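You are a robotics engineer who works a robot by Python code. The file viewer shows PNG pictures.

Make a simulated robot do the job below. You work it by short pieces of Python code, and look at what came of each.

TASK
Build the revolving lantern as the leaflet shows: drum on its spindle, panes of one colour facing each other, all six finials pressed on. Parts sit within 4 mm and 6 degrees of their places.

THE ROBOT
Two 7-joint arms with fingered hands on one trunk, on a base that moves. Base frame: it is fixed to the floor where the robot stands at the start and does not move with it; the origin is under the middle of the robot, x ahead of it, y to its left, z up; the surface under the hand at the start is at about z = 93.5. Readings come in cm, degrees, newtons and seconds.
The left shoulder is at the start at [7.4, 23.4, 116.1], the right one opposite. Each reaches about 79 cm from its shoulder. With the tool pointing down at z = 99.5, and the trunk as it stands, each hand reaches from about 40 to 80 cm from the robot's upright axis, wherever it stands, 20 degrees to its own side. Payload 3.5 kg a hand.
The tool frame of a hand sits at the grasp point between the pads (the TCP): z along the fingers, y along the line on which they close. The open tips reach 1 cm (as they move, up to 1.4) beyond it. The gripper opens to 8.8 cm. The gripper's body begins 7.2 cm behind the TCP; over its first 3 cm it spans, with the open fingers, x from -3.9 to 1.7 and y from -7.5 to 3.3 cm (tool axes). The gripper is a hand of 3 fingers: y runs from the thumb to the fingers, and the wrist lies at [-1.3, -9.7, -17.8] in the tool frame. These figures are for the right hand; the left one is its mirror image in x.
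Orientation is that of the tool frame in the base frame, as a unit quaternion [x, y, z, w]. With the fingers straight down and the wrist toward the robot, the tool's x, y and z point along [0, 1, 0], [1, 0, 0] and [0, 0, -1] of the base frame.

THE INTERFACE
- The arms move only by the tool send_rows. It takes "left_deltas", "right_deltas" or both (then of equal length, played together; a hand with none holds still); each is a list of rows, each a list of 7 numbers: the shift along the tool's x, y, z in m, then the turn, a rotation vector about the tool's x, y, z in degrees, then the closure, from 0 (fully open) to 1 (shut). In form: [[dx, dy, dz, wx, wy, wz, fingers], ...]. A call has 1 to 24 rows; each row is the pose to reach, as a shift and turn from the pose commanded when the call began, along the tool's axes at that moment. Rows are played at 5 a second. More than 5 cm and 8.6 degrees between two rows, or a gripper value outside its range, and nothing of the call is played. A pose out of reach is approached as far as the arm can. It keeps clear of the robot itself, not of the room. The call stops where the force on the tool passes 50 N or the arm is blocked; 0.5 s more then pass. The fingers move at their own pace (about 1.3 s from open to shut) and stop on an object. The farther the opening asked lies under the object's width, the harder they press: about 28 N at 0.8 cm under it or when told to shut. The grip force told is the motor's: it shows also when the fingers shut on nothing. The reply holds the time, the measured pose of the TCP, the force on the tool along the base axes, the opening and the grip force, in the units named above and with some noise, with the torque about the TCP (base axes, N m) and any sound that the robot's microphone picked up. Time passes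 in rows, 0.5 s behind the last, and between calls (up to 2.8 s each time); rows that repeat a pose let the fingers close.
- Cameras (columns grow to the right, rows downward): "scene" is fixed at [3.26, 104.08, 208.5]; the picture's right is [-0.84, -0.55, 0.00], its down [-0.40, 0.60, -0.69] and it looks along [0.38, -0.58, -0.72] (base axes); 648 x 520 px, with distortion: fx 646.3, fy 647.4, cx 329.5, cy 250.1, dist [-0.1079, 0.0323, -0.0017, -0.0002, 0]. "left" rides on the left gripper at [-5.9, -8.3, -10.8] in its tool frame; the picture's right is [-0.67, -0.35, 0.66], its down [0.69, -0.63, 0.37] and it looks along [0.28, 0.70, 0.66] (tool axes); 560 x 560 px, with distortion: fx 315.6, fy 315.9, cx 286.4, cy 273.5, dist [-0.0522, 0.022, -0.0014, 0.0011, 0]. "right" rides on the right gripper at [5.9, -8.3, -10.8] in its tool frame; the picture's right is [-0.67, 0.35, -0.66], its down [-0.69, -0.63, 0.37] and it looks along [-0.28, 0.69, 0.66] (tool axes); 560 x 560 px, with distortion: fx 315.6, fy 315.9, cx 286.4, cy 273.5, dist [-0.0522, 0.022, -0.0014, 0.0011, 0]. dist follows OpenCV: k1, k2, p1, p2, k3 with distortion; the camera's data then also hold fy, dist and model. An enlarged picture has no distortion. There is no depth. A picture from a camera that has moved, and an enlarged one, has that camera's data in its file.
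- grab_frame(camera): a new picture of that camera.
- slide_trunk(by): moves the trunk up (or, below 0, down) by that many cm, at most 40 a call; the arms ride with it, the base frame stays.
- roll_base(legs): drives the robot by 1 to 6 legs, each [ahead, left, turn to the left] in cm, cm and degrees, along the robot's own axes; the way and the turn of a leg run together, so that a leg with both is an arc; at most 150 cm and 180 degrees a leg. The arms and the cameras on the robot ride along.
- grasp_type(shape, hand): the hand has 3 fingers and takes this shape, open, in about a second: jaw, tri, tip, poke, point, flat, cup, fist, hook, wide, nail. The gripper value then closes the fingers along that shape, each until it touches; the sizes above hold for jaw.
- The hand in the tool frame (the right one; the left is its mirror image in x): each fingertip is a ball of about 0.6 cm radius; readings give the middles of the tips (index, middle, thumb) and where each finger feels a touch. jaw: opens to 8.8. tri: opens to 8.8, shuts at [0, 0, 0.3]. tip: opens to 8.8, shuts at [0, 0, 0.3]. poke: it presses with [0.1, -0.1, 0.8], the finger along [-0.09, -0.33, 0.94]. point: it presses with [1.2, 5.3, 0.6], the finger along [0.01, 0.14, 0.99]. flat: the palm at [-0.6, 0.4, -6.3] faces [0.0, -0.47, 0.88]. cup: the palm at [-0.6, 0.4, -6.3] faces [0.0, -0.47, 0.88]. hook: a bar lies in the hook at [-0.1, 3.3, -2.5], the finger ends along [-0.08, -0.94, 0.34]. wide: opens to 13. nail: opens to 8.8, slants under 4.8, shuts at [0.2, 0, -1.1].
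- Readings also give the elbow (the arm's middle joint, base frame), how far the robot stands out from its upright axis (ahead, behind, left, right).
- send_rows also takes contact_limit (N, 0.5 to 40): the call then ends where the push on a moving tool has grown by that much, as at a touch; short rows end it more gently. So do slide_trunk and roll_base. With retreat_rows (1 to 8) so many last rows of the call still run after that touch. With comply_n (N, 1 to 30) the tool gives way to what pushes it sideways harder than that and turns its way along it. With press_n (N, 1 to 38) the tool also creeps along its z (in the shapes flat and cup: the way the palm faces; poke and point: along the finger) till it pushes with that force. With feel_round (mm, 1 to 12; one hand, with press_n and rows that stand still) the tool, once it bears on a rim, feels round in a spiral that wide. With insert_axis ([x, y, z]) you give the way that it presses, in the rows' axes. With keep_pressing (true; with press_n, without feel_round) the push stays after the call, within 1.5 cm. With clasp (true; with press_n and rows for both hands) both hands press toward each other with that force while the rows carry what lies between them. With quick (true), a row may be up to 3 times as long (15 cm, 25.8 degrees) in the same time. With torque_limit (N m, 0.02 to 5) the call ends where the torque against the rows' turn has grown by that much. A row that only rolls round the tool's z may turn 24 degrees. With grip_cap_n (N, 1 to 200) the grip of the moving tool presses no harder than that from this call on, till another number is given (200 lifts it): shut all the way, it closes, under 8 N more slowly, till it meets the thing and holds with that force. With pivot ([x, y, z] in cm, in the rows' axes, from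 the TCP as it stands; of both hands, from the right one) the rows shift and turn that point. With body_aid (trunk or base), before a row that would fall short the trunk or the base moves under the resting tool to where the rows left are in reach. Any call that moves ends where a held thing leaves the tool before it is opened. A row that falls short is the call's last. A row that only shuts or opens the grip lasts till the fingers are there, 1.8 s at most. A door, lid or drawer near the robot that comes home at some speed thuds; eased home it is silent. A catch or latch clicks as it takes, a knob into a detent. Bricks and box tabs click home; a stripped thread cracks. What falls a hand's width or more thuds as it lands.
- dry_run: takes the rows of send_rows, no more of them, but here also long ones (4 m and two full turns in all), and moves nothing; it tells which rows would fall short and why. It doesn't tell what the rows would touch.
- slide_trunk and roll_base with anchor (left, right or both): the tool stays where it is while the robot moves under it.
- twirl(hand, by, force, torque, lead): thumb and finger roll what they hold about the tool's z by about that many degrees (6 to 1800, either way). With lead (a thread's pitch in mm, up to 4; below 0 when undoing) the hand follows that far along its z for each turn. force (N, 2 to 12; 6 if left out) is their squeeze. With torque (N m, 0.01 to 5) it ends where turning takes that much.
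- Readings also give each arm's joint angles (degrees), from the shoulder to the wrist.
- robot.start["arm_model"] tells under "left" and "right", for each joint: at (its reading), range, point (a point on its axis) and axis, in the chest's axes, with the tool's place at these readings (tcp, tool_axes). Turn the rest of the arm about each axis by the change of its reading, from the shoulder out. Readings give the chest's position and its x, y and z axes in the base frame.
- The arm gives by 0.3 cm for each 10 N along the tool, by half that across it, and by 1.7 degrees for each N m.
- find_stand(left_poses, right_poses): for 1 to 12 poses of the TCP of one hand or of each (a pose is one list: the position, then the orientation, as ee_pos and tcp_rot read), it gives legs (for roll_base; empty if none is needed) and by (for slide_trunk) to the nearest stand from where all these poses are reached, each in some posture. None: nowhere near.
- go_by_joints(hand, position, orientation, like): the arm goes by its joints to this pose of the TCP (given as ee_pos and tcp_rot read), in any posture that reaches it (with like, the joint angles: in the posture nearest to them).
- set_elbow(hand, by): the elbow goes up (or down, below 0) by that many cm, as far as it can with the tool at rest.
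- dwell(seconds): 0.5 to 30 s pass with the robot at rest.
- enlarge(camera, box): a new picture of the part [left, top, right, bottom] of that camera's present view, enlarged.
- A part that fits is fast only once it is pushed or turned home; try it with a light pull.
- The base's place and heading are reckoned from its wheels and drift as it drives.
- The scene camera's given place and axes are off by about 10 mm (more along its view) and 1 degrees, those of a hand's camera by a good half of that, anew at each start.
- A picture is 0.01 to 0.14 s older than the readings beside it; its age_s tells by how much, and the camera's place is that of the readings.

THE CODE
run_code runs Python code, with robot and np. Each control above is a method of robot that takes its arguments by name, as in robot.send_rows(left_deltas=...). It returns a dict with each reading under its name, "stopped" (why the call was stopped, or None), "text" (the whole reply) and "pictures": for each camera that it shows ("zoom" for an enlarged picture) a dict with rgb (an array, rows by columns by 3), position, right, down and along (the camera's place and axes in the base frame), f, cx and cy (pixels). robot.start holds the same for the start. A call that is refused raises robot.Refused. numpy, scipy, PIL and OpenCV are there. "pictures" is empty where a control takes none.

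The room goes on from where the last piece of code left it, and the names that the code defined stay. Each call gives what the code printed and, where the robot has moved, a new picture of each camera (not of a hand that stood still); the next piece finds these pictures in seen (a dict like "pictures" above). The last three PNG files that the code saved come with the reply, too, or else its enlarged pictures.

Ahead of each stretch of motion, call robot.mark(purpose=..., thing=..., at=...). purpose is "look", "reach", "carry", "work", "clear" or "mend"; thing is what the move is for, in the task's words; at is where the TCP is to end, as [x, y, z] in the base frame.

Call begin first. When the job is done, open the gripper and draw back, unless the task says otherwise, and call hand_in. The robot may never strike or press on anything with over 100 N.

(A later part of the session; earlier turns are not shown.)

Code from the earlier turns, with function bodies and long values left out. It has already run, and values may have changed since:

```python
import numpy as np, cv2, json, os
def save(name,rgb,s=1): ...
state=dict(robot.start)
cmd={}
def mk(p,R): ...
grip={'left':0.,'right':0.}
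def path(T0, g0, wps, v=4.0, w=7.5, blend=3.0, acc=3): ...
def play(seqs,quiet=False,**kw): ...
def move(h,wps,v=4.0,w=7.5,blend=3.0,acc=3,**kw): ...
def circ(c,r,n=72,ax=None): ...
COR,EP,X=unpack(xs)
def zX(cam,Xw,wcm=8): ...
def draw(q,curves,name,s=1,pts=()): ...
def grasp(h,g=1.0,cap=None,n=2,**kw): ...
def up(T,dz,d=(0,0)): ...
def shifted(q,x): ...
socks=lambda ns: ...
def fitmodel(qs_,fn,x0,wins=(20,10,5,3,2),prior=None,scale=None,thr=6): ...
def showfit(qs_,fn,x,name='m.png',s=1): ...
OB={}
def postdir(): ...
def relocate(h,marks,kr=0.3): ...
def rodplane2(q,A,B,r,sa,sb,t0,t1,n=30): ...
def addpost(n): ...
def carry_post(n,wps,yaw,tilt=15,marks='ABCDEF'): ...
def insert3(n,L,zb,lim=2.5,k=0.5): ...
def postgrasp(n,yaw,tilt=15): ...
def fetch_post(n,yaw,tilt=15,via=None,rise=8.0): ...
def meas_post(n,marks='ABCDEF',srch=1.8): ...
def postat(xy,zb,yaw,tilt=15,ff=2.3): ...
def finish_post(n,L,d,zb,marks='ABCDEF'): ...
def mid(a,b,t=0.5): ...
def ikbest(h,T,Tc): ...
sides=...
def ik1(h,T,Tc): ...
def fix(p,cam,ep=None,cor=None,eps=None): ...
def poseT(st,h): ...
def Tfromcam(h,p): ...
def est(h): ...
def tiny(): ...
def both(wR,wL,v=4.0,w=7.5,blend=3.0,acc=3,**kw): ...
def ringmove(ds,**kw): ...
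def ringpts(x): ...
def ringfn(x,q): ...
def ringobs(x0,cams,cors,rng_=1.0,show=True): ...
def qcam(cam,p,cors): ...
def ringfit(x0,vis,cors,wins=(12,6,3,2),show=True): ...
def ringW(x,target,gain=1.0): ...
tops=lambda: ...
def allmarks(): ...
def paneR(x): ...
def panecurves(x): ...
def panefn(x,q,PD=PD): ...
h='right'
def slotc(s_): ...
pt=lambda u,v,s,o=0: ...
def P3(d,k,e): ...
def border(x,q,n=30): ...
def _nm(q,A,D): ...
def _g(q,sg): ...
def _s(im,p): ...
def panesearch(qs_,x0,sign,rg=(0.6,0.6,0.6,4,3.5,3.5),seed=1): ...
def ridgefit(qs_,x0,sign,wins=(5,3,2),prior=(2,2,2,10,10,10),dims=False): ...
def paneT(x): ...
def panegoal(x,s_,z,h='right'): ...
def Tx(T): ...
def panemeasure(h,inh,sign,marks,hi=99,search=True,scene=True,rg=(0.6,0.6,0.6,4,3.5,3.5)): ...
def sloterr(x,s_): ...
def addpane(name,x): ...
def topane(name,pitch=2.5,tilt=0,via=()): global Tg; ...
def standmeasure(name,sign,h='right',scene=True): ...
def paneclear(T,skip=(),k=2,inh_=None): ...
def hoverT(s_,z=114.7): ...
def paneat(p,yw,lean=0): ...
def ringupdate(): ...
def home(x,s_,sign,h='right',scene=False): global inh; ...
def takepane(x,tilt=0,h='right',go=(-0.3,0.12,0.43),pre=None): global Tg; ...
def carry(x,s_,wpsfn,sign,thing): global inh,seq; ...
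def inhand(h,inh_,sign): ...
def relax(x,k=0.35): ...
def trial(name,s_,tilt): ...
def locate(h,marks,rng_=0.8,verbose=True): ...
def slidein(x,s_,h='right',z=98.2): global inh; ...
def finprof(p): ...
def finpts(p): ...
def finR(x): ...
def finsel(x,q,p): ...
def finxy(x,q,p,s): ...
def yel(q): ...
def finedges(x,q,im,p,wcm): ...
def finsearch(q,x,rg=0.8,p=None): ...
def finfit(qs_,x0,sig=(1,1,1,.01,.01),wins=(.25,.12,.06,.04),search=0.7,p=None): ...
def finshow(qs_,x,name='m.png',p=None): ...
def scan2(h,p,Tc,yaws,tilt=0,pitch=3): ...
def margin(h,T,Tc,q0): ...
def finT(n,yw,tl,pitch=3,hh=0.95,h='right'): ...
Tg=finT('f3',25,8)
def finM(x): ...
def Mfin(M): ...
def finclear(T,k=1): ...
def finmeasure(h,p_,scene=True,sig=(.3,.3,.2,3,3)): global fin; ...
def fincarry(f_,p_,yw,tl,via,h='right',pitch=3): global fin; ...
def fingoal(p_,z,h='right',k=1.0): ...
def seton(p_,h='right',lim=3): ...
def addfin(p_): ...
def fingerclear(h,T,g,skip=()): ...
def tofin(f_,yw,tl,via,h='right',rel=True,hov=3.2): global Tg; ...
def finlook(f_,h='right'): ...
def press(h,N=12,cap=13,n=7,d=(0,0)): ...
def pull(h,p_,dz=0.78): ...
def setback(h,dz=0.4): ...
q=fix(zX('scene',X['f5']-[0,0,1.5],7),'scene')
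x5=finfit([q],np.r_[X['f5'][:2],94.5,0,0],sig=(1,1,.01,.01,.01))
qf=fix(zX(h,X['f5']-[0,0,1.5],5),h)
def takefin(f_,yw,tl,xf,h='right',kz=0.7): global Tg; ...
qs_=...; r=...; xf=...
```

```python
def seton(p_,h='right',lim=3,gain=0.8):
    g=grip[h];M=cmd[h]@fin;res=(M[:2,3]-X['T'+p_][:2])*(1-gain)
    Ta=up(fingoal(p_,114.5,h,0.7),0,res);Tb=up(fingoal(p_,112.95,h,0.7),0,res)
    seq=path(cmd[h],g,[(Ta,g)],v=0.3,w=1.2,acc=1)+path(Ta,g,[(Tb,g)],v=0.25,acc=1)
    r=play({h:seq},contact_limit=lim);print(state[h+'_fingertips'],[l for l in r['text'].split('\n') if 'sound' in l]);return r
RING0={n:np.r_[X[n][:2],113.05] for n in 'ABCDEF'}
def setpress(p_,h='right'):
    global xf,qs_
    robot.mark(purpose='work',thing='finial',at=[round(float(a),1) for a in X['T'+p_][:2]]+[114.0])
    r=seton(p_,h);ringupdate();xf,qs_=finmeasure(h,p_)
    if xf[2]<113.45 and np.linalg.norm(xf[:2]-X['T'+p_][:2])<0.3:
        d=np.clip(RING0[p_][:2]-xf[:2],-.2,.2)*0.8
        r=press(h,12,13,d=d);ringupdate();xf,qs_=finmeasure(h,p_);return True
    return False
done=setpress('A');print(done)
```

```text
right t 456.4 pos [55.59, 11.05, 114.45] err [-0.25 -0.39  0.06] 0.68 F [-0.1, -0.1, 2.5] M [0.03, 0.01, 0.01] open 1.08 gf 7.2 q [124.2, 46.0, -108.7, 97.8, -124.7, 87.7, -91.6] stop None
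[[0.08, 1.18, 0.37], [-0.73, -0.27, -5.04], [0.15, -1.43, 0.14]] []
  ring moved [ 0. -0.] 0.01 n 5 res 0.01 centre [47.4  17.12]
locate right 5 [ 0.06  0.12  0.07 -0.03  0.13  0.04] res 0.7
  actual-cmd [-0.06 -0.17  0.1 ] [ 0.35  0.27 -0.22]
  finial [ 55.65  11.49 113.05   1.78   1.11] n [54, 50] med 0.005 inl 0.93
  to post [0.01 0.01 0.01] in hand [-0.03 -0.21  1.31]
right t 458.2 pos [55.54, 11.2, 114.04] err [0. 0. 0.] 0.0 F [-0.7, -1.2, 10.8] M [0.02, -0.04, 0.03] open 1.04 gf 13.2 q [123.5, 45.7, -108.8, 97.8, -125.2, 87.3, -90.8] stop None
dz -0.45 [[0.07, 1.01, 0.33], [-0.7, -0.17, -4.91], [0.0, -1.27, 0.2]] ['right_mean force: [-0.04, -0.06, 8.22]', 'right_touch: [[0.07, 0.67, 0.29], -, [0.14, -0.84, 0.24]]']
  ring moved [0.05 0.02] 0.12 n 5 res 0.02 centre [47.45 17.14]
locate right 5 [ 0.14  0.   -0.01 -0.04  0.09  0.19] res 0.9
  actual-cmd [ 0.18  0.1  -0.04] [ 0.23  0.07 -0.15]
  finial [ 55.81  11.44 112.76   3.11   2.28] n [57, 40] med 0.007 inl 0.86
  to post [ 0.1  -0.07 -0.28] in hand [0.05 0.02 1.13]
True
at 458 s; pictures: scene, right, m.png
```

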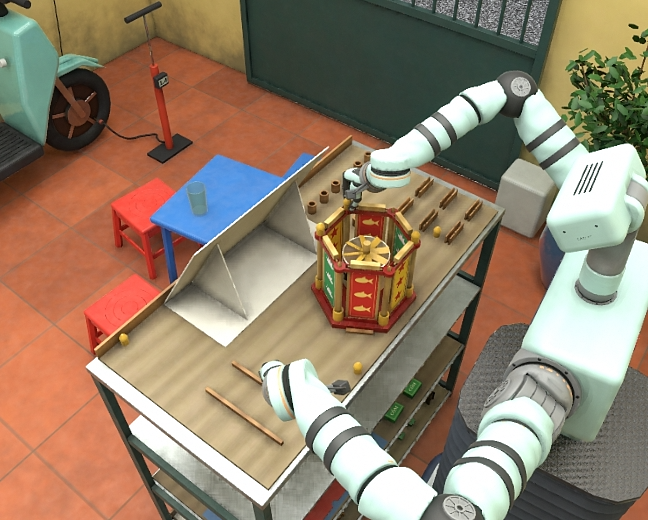

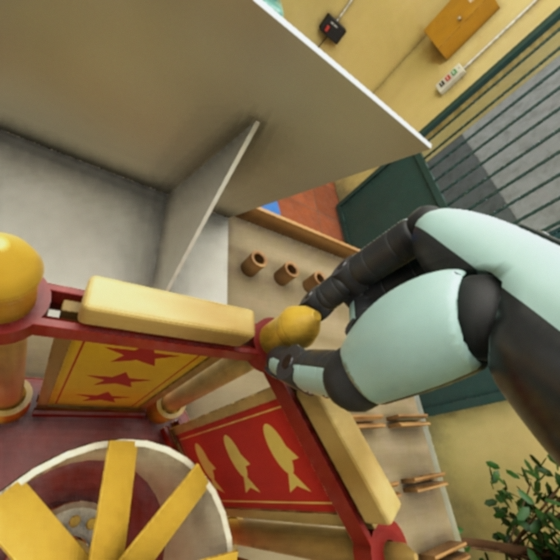

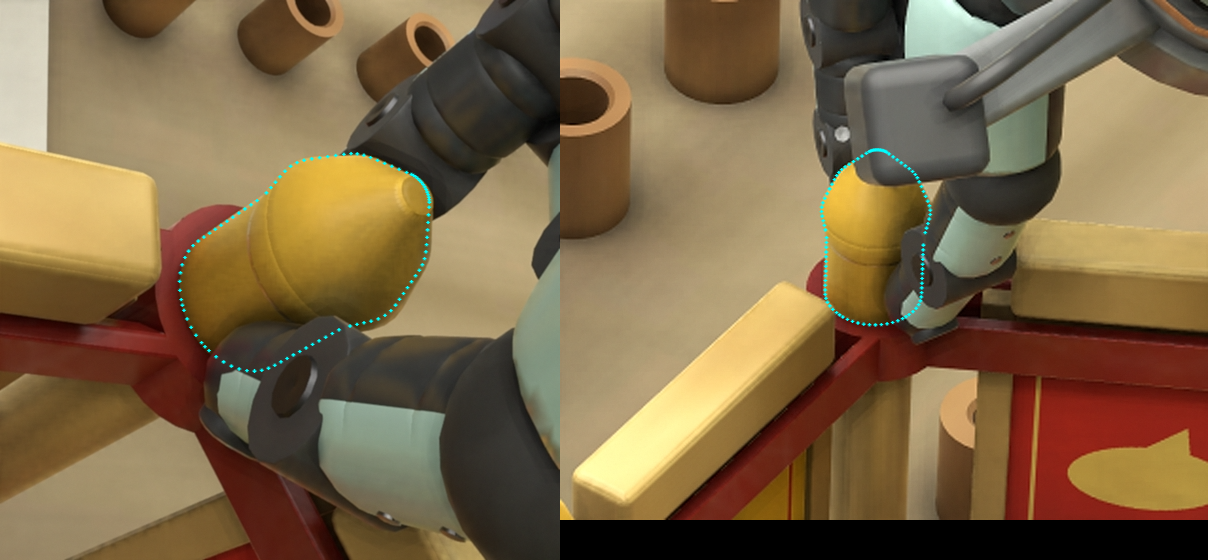

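```python
r=pull(h,'A',0.82)
```

```text
right t 459.7 pos [55.77, 11.18, 114.38] err [ 0.05 -0.12 -0.44] 0.21 F [-0.8, 0.0, -2.2] M [0.01, -0.01, -0.04] open 0.98 gf 8.3 q [124.1, 45.8, -108.7, 97.7, -124.7, 87.7, -91.4] stop None
[[0.15, 0.9, 0.39], [-0.69, -0.19, -5.02], [0.07, -1.34, 0.13]] ['right_mean force: [-0.06, 0.4, -0.83]']
at 460 s; pictures: scene, right, a.png
```

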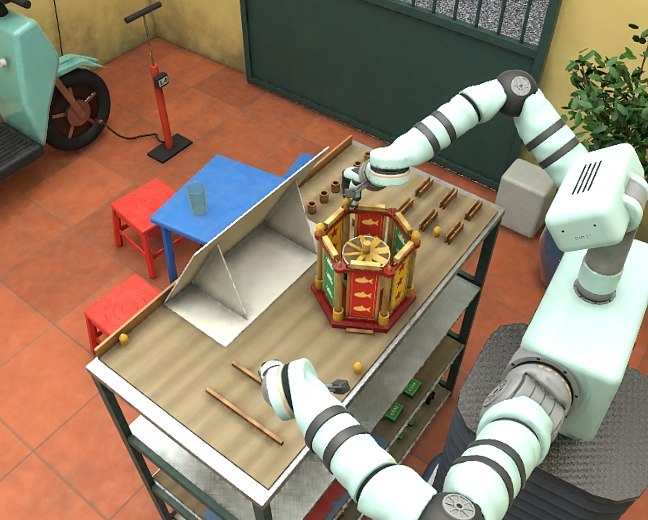

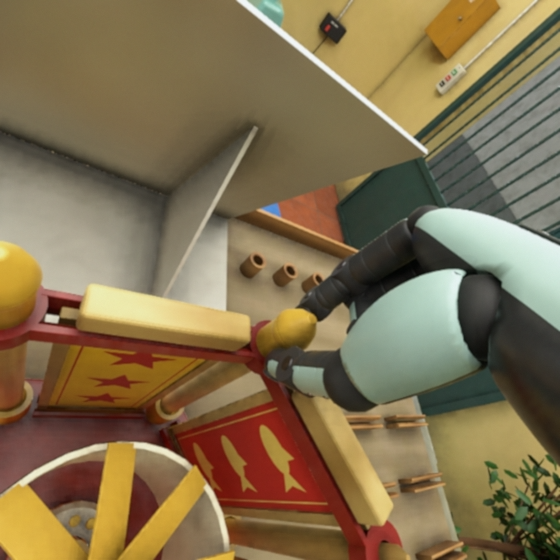

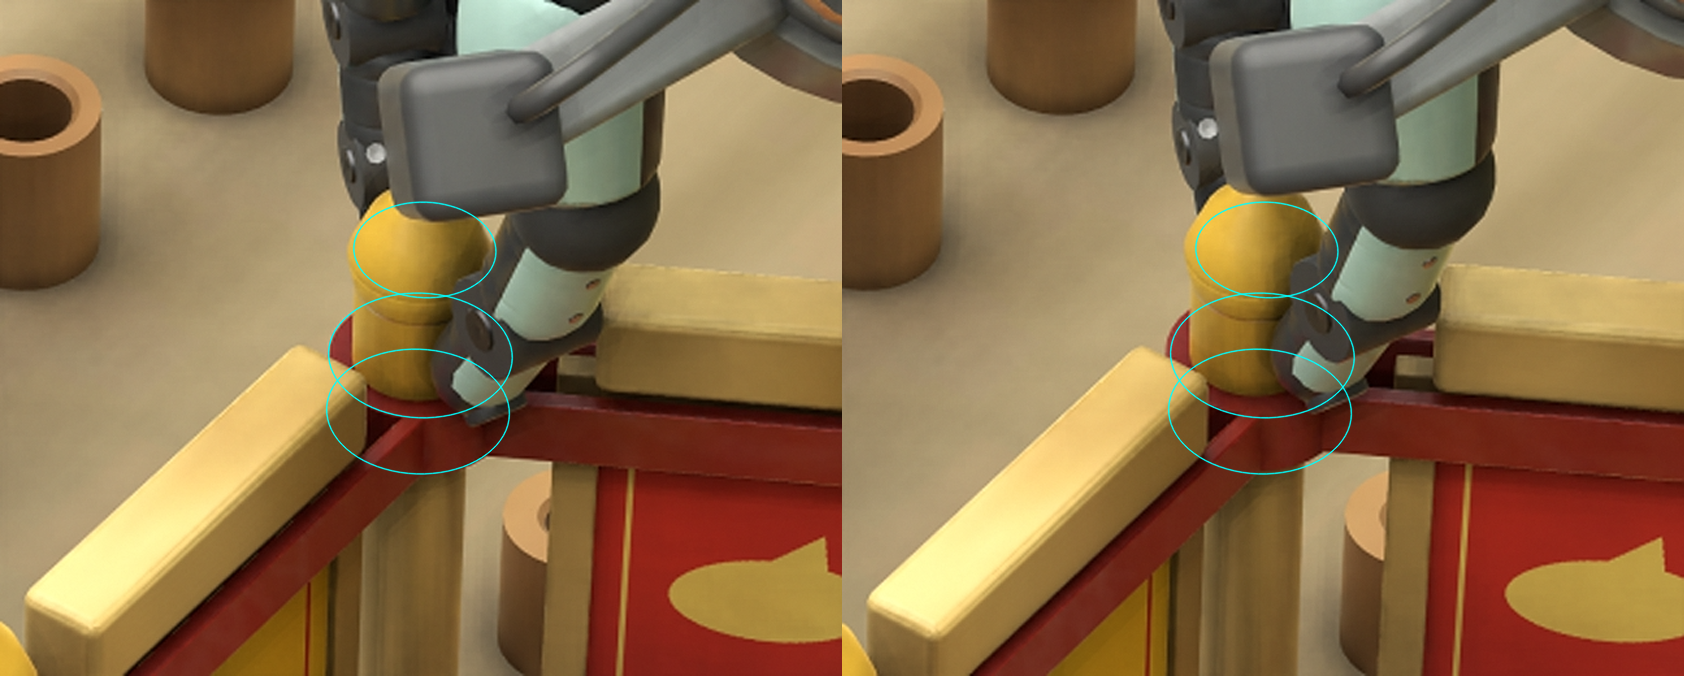

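```python
r=setback(h,0.3)
addfin('A')
r=tofin('f6',-85,6,[([45,-7,119.5],-78)])
if r and not r['stopped']: xf=finlook('f6')
```

```text
right t 461.2 pos [55.61, 11.08, 114.24] err [-0.16 -0.1   0.16] 0.0 F [0.3, -0.3, 2.8] M [0.05, 0.0, 0.02] open 0.99 gf 8.3 q [123.8, 45.8, -108.8, 97.8, -125.0, 87.5, -91.1] stop None
18 (2.9, 'cable', 'postF') (2.5, 'hG1')
every row is in reach
right t 466.6 pos [41.89, -9.54, 98.97] err [ 0.29 -0.25 -0.02] 0.31 F [-0.4, -1.0, 0.1] M [0.01, 0.01, 0.03] open 3.06 gf 0.0 q [111.6, 63.2, -125.5, 123.4, -137.3, 102.6, -44.5] stop None
no marks
  actual-cmd [ 0.23  0.05 -0.06] [-0.17 -0.16 -0.11]
  finial [41.18 -9.02 94.49 -0.    0.  ] n [41] med 0.005 inl 0.95
  moved [-0.23  0.34]
at 467 s; pictures: scene, right, m.png
```

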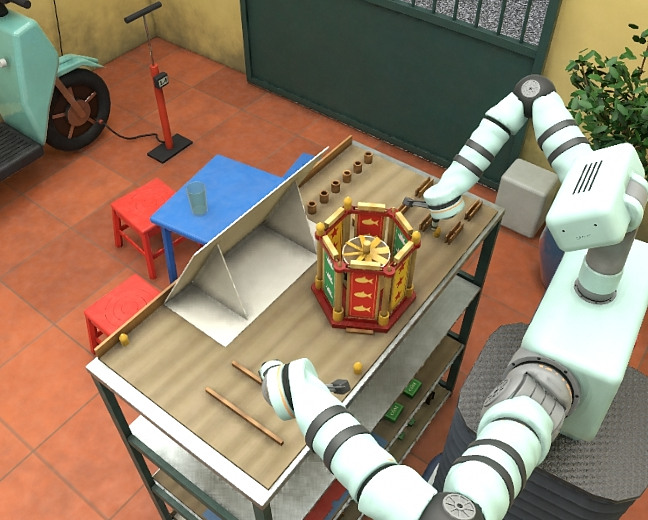

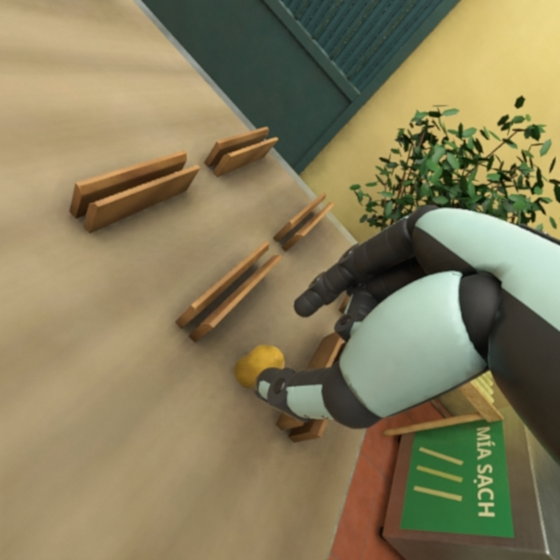

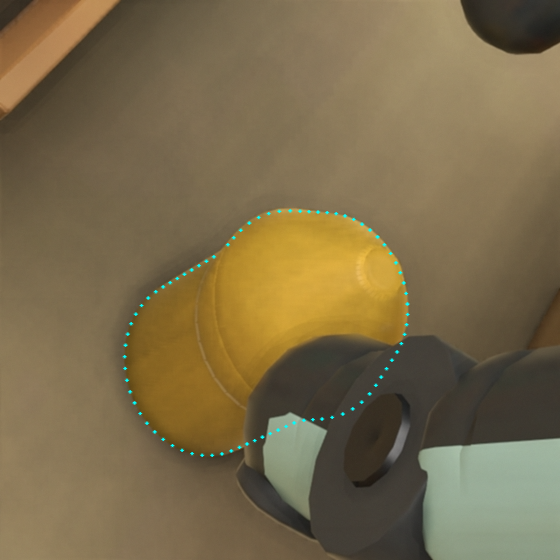

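```python
ok=takefin('f6',-85,6,xf);print(ok)
if ok:
    r=fincarry('f6','F',-90,6,[([43.5,-4,117.8],-87)])
    if r and not r['stopped']: ringupdate();xf,qs_=finmeasure(h,'F')
```

```text
right t 468.4 pos [41.37, -9.17, 95.71] err [ 0.01 -0.22 -0.07] 0.31 F [-1.1, 0.0, 0.3] M [0.01, 0.01, 0.05] open 2.72 gf 0.0 q [106.7, 60.2, -125.5, 122.5, -139.8, 101.1, -39.8] stop None
right t 469.7 pos [41.35, -9.17, 95.72] err [-0.01 -0.22 -0.06] 0.31 F [0.6, 0.1, 0.3] M [-0.02, 0.0, 0.01] open 1.24 gf 7.2 q [106.7, 60.3, -125.5, 122.5, -139.8, 101.1, -39.8] stop None
[[0.07, 1.0, 0.37], [-0.7, -0.28, -4.48], [-0.03, -1.42, 0.19]] ['right_touch: [[0.2, 0.66, 0.33], -, [0.1, -1.09, 0.15]]']
True
13 hand (2.3, 'cam', 'postF') finial [1.5, 1.8, 3.8, 6.7, 9.5, 12.0, 11.1, 10.0, 7.6, 4.6, 2.2, 0.9, -0.1]
every row is in reach
right t 472.9 pos [46.68, 7.29, 116.23] err [-0.22  0.06 -0.  ] 0.55 F [0.4, -0.8, -0.4] M [0.0, 0.01, -0.03] open 1.13 gf 6.9 q [131.6, 40.6, -113.4, 97.1, -113.8, 123.9, -65.6] stop None
[[0.07, 1.0, 0.37], [-0.66, -0.17, -4.93], [0.15, -1.42, 0.23]]
  ring moved [-0.04 -0.01] -0.14 n 6 res 0.01 centre [47.41 17.13]
locate right 11 [ 0.47 -0.18  0.06 -0.02  0.21  0.12] res 1.3
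  actual-cmd [ 0.08 -0.02  0.02] [-0.12 -0.14  0.35]
  finial [ 46.96   7.24 114.82   1.02  -0.34] n [61, 33] med 0.012 inl 0.9
  to post [0.31 0.08 1.77] in hand [-0.08 -0.05  1.3 ]
at 473 s; pictures: scene, right, m.png
```

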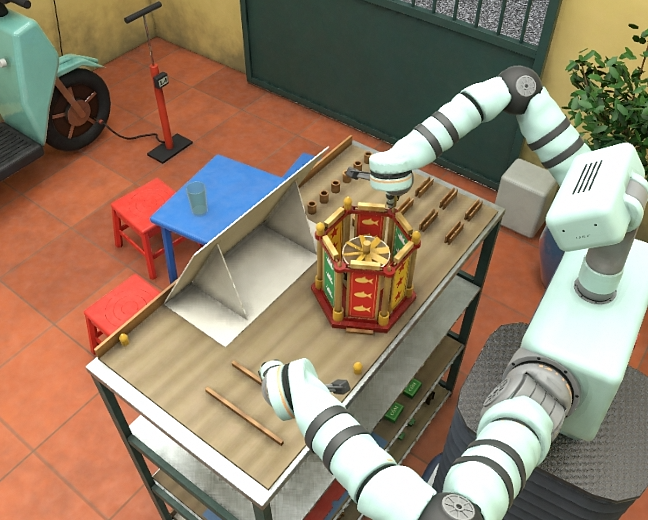

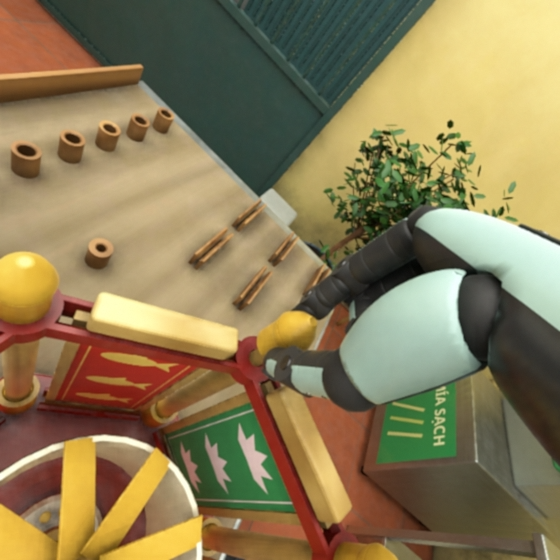

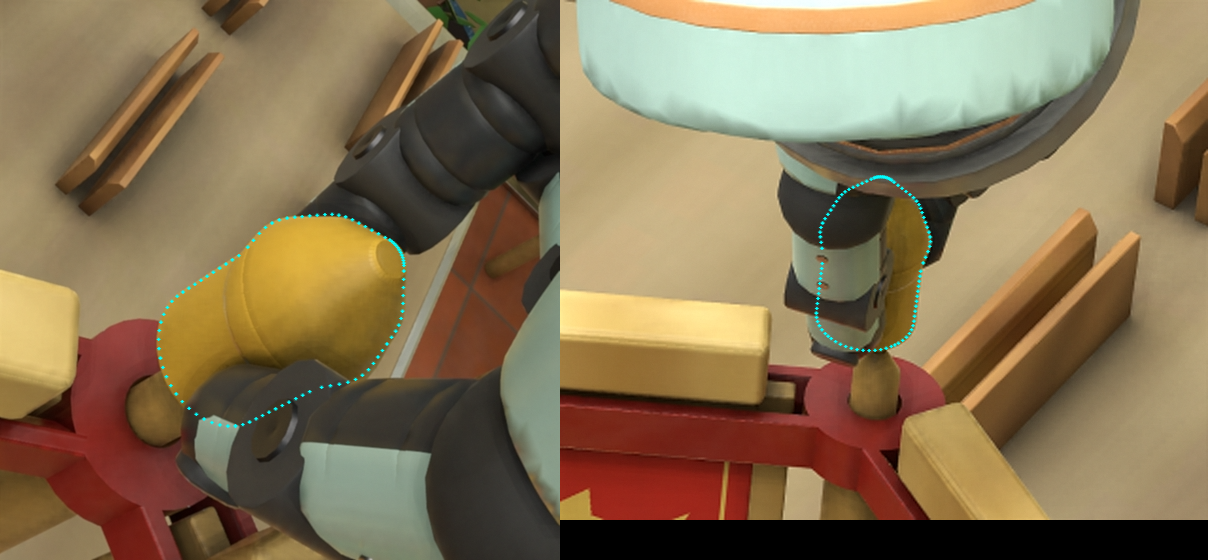

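```python
done=setpress('F');print(done)
if done and state['right_force'][2]>7: r=pull(h,'F',0.85)
```

```text
right t 475.6 pos [46.35, 7.1, 114.52] err [-0.38 -0.06  0.13] 0.41 F [0.6, 0.1, 2.6] M [0.01, 0.01, 0.01] open 1.12 gf 6.6 q [129.7, 40.3, -113.4, 98.8, -114.5, 122.7, -62.6] stop None
[[0.07, 1.0, 0.37], [-0.66, -0.17, -4.93], [0.15, -1.42, 0.23]] []
  ring moved [ 0.02 -0.02] 0.09 n 5 res 0.01 centre [47.43 17.11]
locate right 7 [ 0.21 -0.3   0.07  0.01  0.16  0.08] res 2.0
  actual-cmd [-0.15 -0.2   0.03] [-0.04 -0.36  0.26]
  finial [ 46.65   7.07 113.08   0.82  -2.09] n [61, 21] med 0.01 inl 0.87
  to post [-0.03 -0.07  0.03] in hand [ 0.02 -0.14  1.21]
right t 477.5 pos [46.03, 7.07, 113.71] err [0. 0. 0.] 0.0 F [-5.7, -1.3, 8.6] M [0.03, -0.04, 0.0] open 0.63 gf 8.8 q [128.7, 39.9, -113.2, 99.0, -114.7, 122.2, -61.5] stop None
dz -0.7 [[0.28, 0.36, 0.24], [-0.66, -0.17, -4.93], [-0.01, -0.38, 0.01]] ['right_mean force: [-3.57, -0.65, 6.64]']
  ring moved [0.29 0.03] 1.54 n 4 res 0.03 centre [47.72 17.14]
locate right 7 [0.3  0.03 0.23 0.09 0.23 0.09] res 1.0
  actual-cmd [0.38 0.01 0.22] [ 0.11  0.02 -0.05]
  finial [ 47.31   7.24 112.92   4.15  -0.  ] n [79, 31] med 0.014 inl 0.85
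  to post [ 0.07  0.09 -0.12] in hand [ 0.88 -0.16  0.96]
True
right t 479.5 pos [46.22, 7.01, 114.25] err [-0.19 -0.07 -0.53] 0.13 F [-1.8, -1.3, 0.0] M [0.0, -0.01, -0.02] open 0.39 gf 1.7 q [129.6, 40.0, -113.4, 98.9, -114.3, 122.6, -62.3] stop None
[[0.05, 0.53, 0.31], [-0.77, -0.29, -4.31], [-0.14, -0.92, 0.14]] ['right_mean force: [-2.61, -0.88, -0.76]']
at 480 s; pictures: scene, right, m.png, a.png
```

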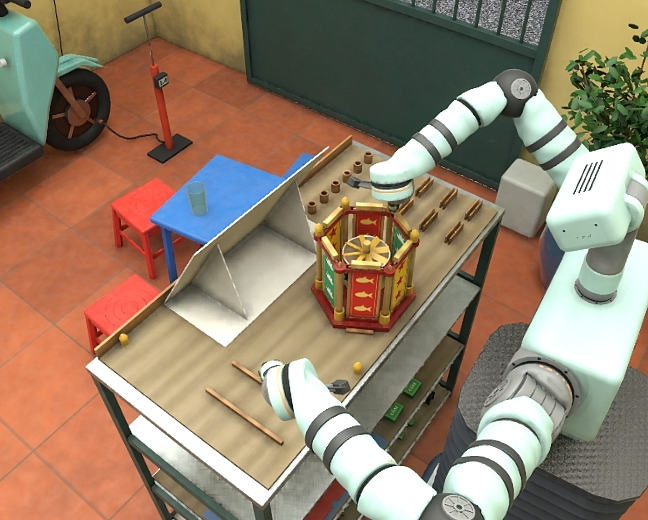

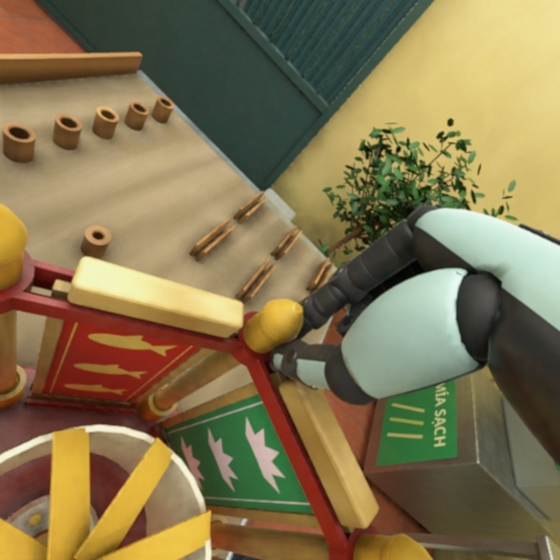

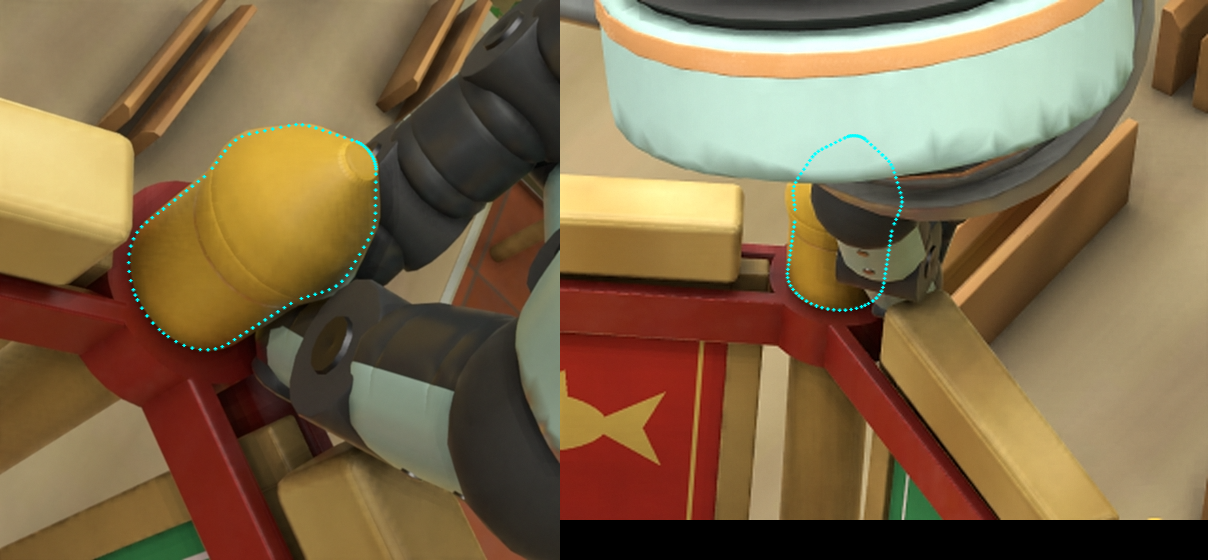

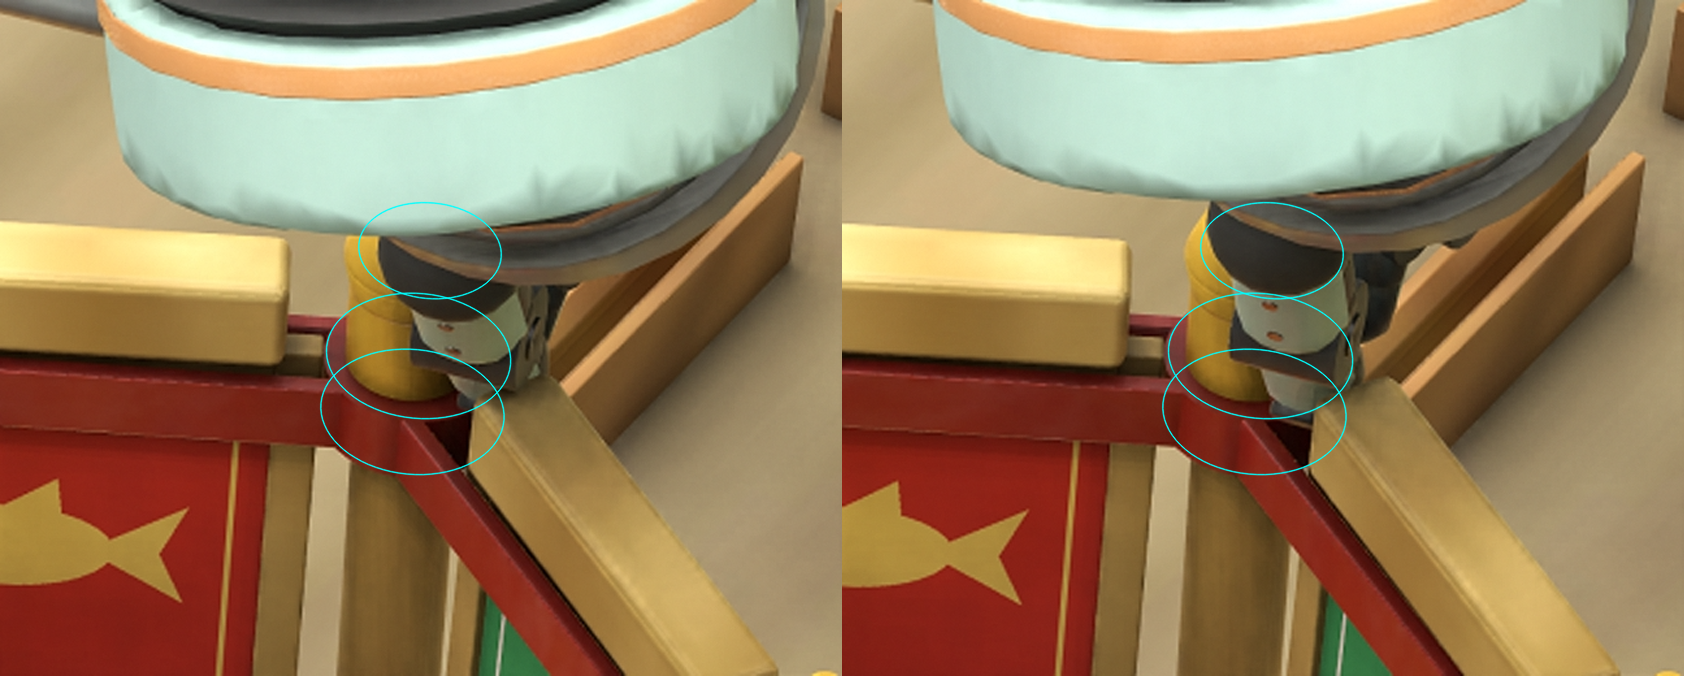

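```python
ringupdate();print({n:(X['T'+n]-RING0[n])[:2].round(2) for n in 'ABCDEF'})
xf,qs_=finmeasure(h,'F',scene=False,sig=(.5,.5,.1,2,2))
q=fix(zX('scene',np.array([47.4,17.1,106.]),34),'scene')
draw(q,[circ(X[n],1.2) for n in 'BCDE']+[circ(RING0[n],1.2) for n in 'ABCDEF'],'a.png',2)
print(cmd[h][:3,3],state[h+'_fingertips'])
```

```text
ring moved [-0.04  0.09] 0.36 n 5 res 0.01 centre [47.68 17.23]
{'A': array([0.46, 0.38]), 'B': array([0.12, 0.4 ]), 'C': array([-0.07,  0.12]), 'D': array([ 0.08, -0.19]), 'E': array([ 0.43, -0.22]), 'F': array([0.62, 0.07])}
locate right 7 [ 0.03 -0.15  0.46  0.16  0.11  0.25] res 4.4
  actual-cmd [-0.19  0.09 -0.2 ] [ 0.12 -0.04 -0.01]
  finial [ 47.19   7.79 113.55   3.93   0.3 ] n [52] med 0.006 inl 0.92
  to post [-0.07  0.55  0.51] in hand [ 0.96 -0.62  0.96]
[ 46.14   7.22 114.45] [[0.05, 0.53, 0.31], [-0.77, -0.29, -4.31], [-0.14, -0.92, 0.14]]
at 480 s; pictures: m.png, a.png
```

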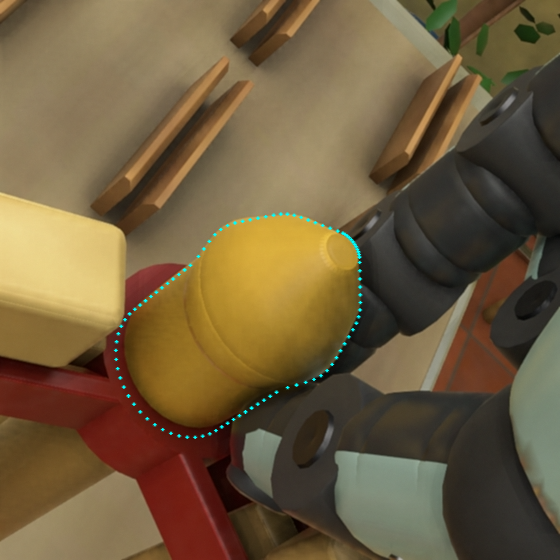

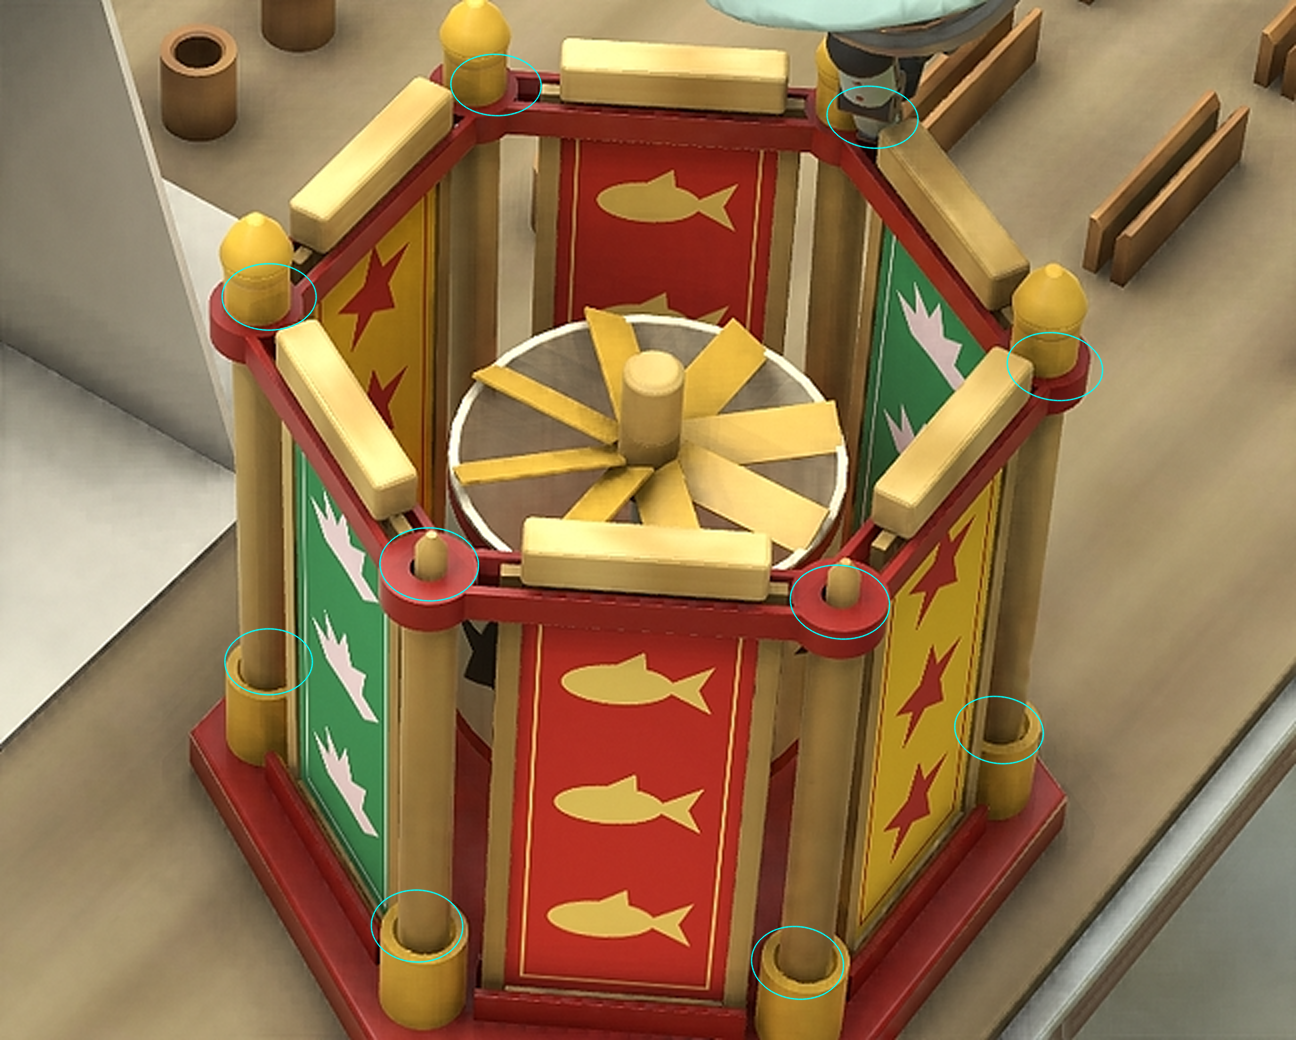

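```python
print(socks('A'))
def baseupdate():
    P0=np.array([X[n][:2] for n in 'ABCDEF']);c=P0.mean(0);rs_=socks('A')[0][1]
    qs2=[fix(zX('scene',X[n],6),'scene') for n in 'BCDE']
    def fn(y,q):
        n=q['n'];p=(X[n][:2]-c)@np.array([[np.cos(y[2]),np.sin(y[2])],[-np.sin(y[2]),np.cos(y[2])]])+c+y[:2]
        v=q['position'][:2]-p;a0=np.arctan2(v[1],v[0]);rg={'B':(-1.5,0.9),'C':(-1.5,1.5),'D':(-1.5,1.5),'E':(0.1,1.5)}[n]
        an=a0+np.linspace(*rg,20)*q.get('sg',1);A=[];D=[]
        for z in (98.92,96.1):
            A.append(np.c_[p[0]+rs_*np.cos(an),p[1]+rs_*np.sin(an),np.full(20,z)]);D.append(np.c_[-np.sin(an),np.cos(an),np.zeros(20)])
        return np.concatenate(A),np.concatenate(D)
    for q,n in zip(qs2,'BCDE'): q['n']=n
    y=fitmodel(qs2,fn,[0,0,0.02],wins=(16,8,4,3,2),thr=4);showfit(qs2,fn,y);return y,c
y,c=baseupdate();print(y[:2],np.degrees(y[2]))
```

```text
[(array([55.66, 11.48, 98.92]), 1.15)]
  fit median px 0.26 inliers 0.94
[ 0.01 -0.03] 1.458303263794128
at 480 s; pictures: none, as the robot has not moved
```

```python
def applybase(y,c):
    for n in 'ABCDEF':
        X[n][:2]=(X[n][:2]-c)@np.array([[np.cos(y[2]),np.sin(y[2])],[-np.sin(y[2]),np.cos(y[2])]])+c+y[:2];RING0[n]=np.r_[X[n][:2],113.05]
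    for k,(a,b,yw_) in sides.items(): sides[k]=(a,b,yw_+np.degrees(y[2]))
applybase(y,c)
print({n:(X['T'+n]-RING0[n])[:2].round(2) for n in 'ABCDEF'})
cx_=relocate(h,allmarks())
qs_=[shifted(fix(zX(h,X['TF']+[0,0,1.2],6),h),cx_),fix(zX('scene',X['TF']+[0,0,1.2],7),'scene')]
xf=finfit(qs_,np.r_[X['TF'],0,0],sig=(.2,.2,.05,2,2),search=0.4);finshow(qs_,xf)
fin=np.linalg.inv(cmd[h])@finM(xf);print(cmd[h][:3,3],xf[:3]-X['TF'],'in hand',fin[:3,3],(fin@[0,0,0.95,1])[:3])
```

```text
{'A': array([0.31, 0.2 ]), 'B': array([0.22, 0.2 ]), 'C': array([0.17, 0.13]), 'D': array([0.21, 0.04]), 'E': array([0.3 , 0.04]), 'F': array([0.35, 0.12])}
locate right 8 [ 0.29 -0.19  0.21 -0.03  0.2   0.08] res 1.1
  actual-cmd [ 0.27 -0.04 -0.24] [ 0.04 -0.06 -0.08]
  finial [ 47.3    7.36 113.07   0.95   1.02] n [68, 35] med 0.008 inl 0.93
[ 46.4    7.19 114.2 ] [0.04 0.13 0.02] in hand [ 0.78 -0.25  1.21] [ 0.89 -0.17  0.27]
at 480 s; pictures: m.png
```

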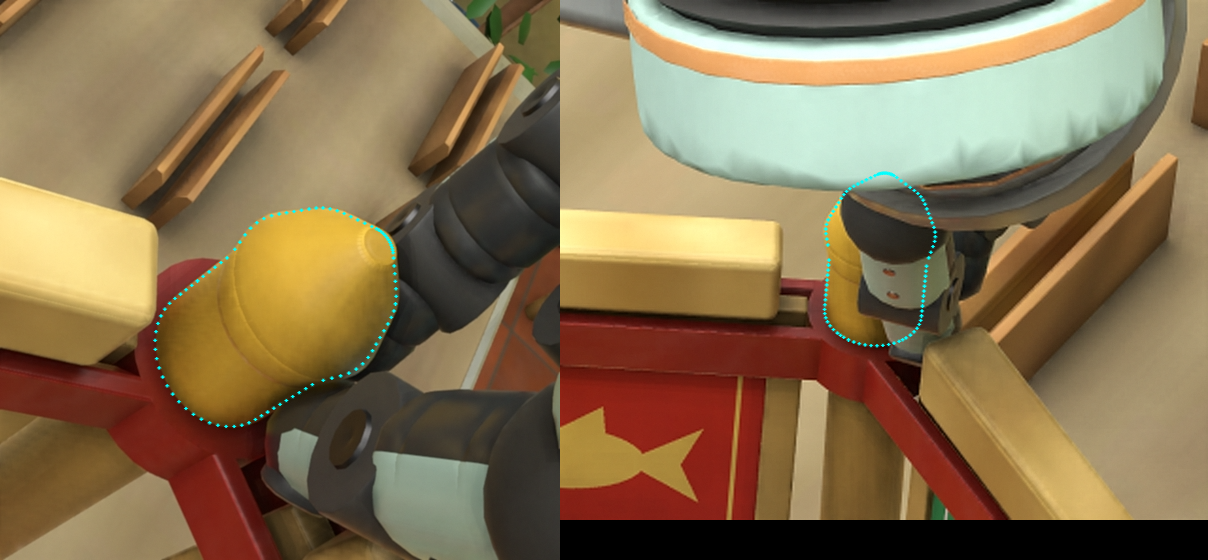

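```python
robot.mark(purpose='mend',thing='finial',at=[47.1,7.3,114.3])
T0=cmd[h].copy()
seq=[(up(T0,0.03,(0.1,0.03)),0.85),(up(T0,0.06,(0.4,0.08)),0.76),(up(T0,0.1,(0.7,0.12)),0.72),(up(T0,0.1,(0.8,0.12)),0.72)]
r=play({h:seq},contact_limit=4)
ringupdate();print({n:(X['T'+n]-RING0[n])[:2].round(2) for n in 'ABCDEF'})
cx_=relocate(h,allmarks())
qs_=[shifted(fix(zX(h,X['TF']+[0,0,1.2],6),h),cx_),fix(zX('scene',X['TF']+[0,0,1.2],7),'scene')]
xf=finfit(qs_,np.r_[X['TF'],0,0],sig=(.2,.2,.05,2,2),search=0.4);finshow(qs_,xf)
fin=np.linalg.inv(cmd[h])@finM(xf);print(cmd[h][:3,3],xf[:3]-X['TF'],'in hand',fin[:3,3],(fin@[0,0,0.95,1])[:3],state[h+'_fingertips'])
```

```text
right t 481.0 pos [47.04, 7.39, 114.2] err [-0.24  0.13 -0.23] 0.14 F [-0.7, 0.0, 0.4] M [0.0, 0.01, -0.01] open 2.71 gf 0.1 q [129.3, 39.1, -113.8, 96.7, -114.4, 122.3, -63.6] stop None
  ring moved [-0.23 -0.15] -0.24 n 5 res 0.02 centre [47.46 17.08]
{'A': array([0.06, 0.02]), 'B': array([0.01, 0.02]), 'C': array([-0.02, -0.02]), 'D': array([ 0.01, -0.07]), 'E': array([ 0.06, -0.07]), 'F': array([ 0.09, -0.03])}
locate right 11 [ 0.24 -0.09  0.27  0.02  0.28 -0.03] res 1.7
  actual-cmd [ 0.14 -0.   -0.1 ] [-0.04 -0.15  0.05]
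  finial [ 46.97   7.13 113.05   0.97  -0.33] n [78, 31] med 0.013 inl 0.81
[ 47.35   7.3  114.21] [-0.03  0.04 -0.  ] in hand [-0.5   0.1   1.12] [-0.41  0.18  0.18] [[0.04, 2.01, 0.28], [-0.76, -0.26, -4.01], [-0.03, -2.0, 0.28]]
at 481 s; pictures: scene, right, m.png
```

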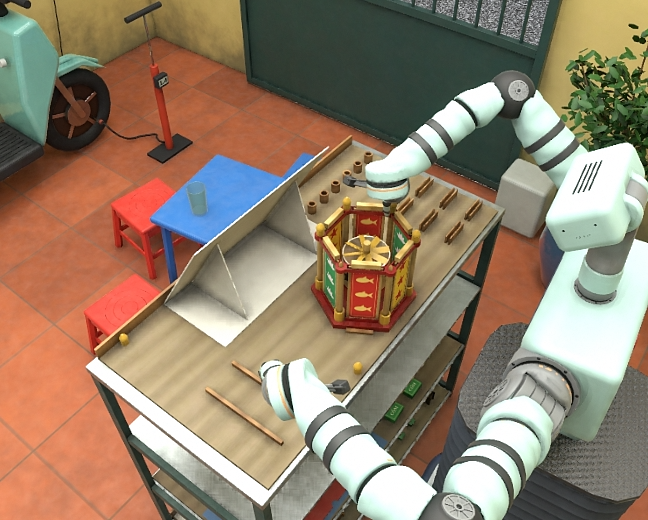

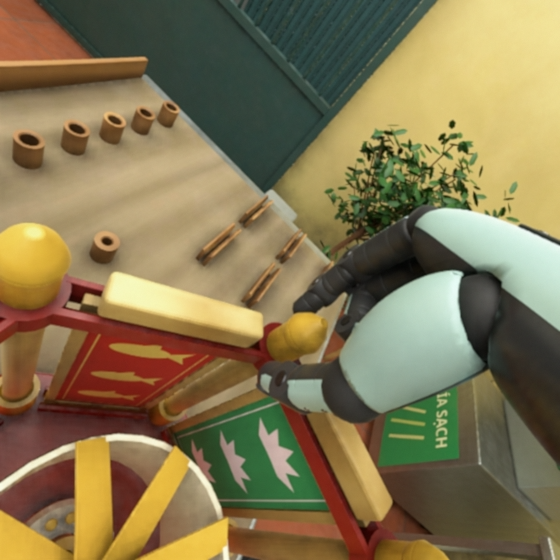

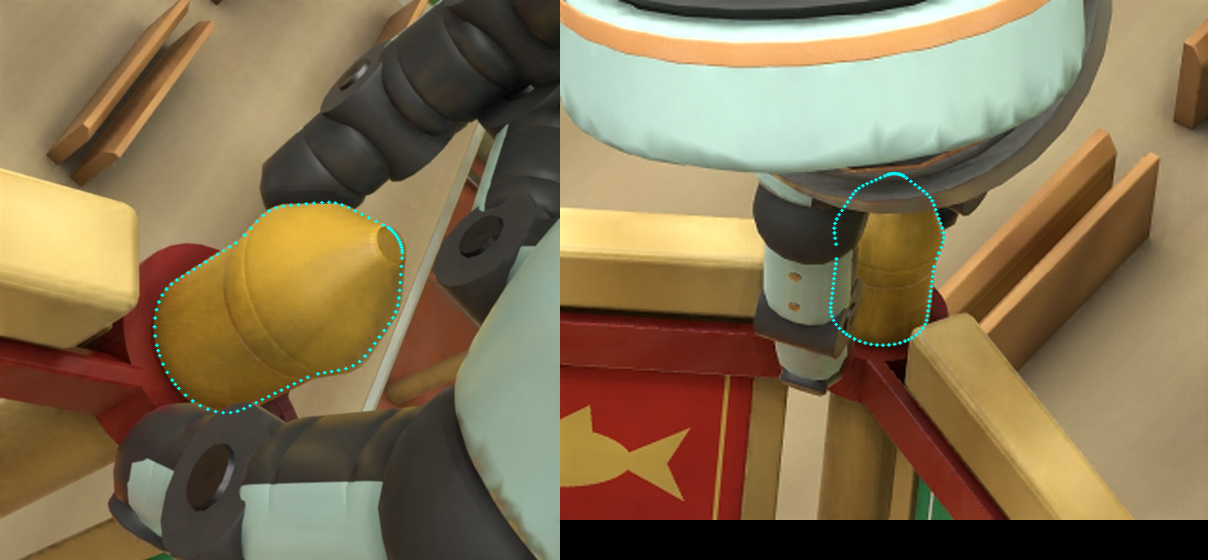

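```python
p_=(fin@[0,0,0.98,1])[:3];T1=cmd[h]@mk(0.9*(p_-np.array([-0.13,0.02,0.2])),np.eye(3));print(T1[:3,3]-cmd[h][:3,3])
r=play({h:[(T1,0.74),(T1,0.78)]},contact_limit=4)
r=grasp(h,0.95,cap=7,n=2)
ringupdate();print({n:(X['T'+n]-RING0[n])[:2].round(2) for n in 'F'})
xf,qs_=finmeasure(h,'F',sig=(.3,.3,.1,2,2));p_=(fin@[0,0,0.95,1])[:3];print(p_)
```

```text
[-0.25 -0.14  0.03]
right t 482.5 pos [46.86, 7.05, 114.35] err [-0.32 -0.06 -0.01] 0.18 F [-0.7, 0.5, 0.3] M [0.02, 0.0, 0.0] open 1.79 gf 1.4 q [129.4, 39.4, -113.8, 97.2, -114.4, 122.4, -63.3] stop None
right t 483.4 pos [46.86, 7.05, 114.36] err [-0.32 -0.06 -0.  ] 0.16 F [-0.6, 0.2, 1.0] M [-0.04, 0.01, -0.03] open 1.47 gf 7.0 q [129.5, 39.4, -113.8, 97.2, -114.4, 122.4, -63.4] stop None
[[0.02, 1.17, 0.31], [-0.72, -0.21, -4.77], [0.01, -1.32, 0.19]] ['right_touch: [[0.14, 0.8, 0.33], -, [-0.03, -0.97, 0.2]]']
  ring moved [ 0.   -0.01] 0.04 n 5 res 0.01 centre [47.46 17.07]
{'F': array([ 0.1 , -0.04])}
locate right 8 [ 0.39 -0.18  0.12  0.04  0.13  0.02] res 0.7
  actual-cmd [0.01 0.05 0.05] [-0.04 -0.04 -0.02]
  finial [ 46.96   7.19 113.09   1.25  -0.63] n [62, 30] med 0.01 inl 0.86
  to post [-0.05  0.1   0.04] in hand [-0.27 -0.05  1.17]
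[-0.19  0.03  0.23]
at 483 s; pictures: scene, right, m.png
```

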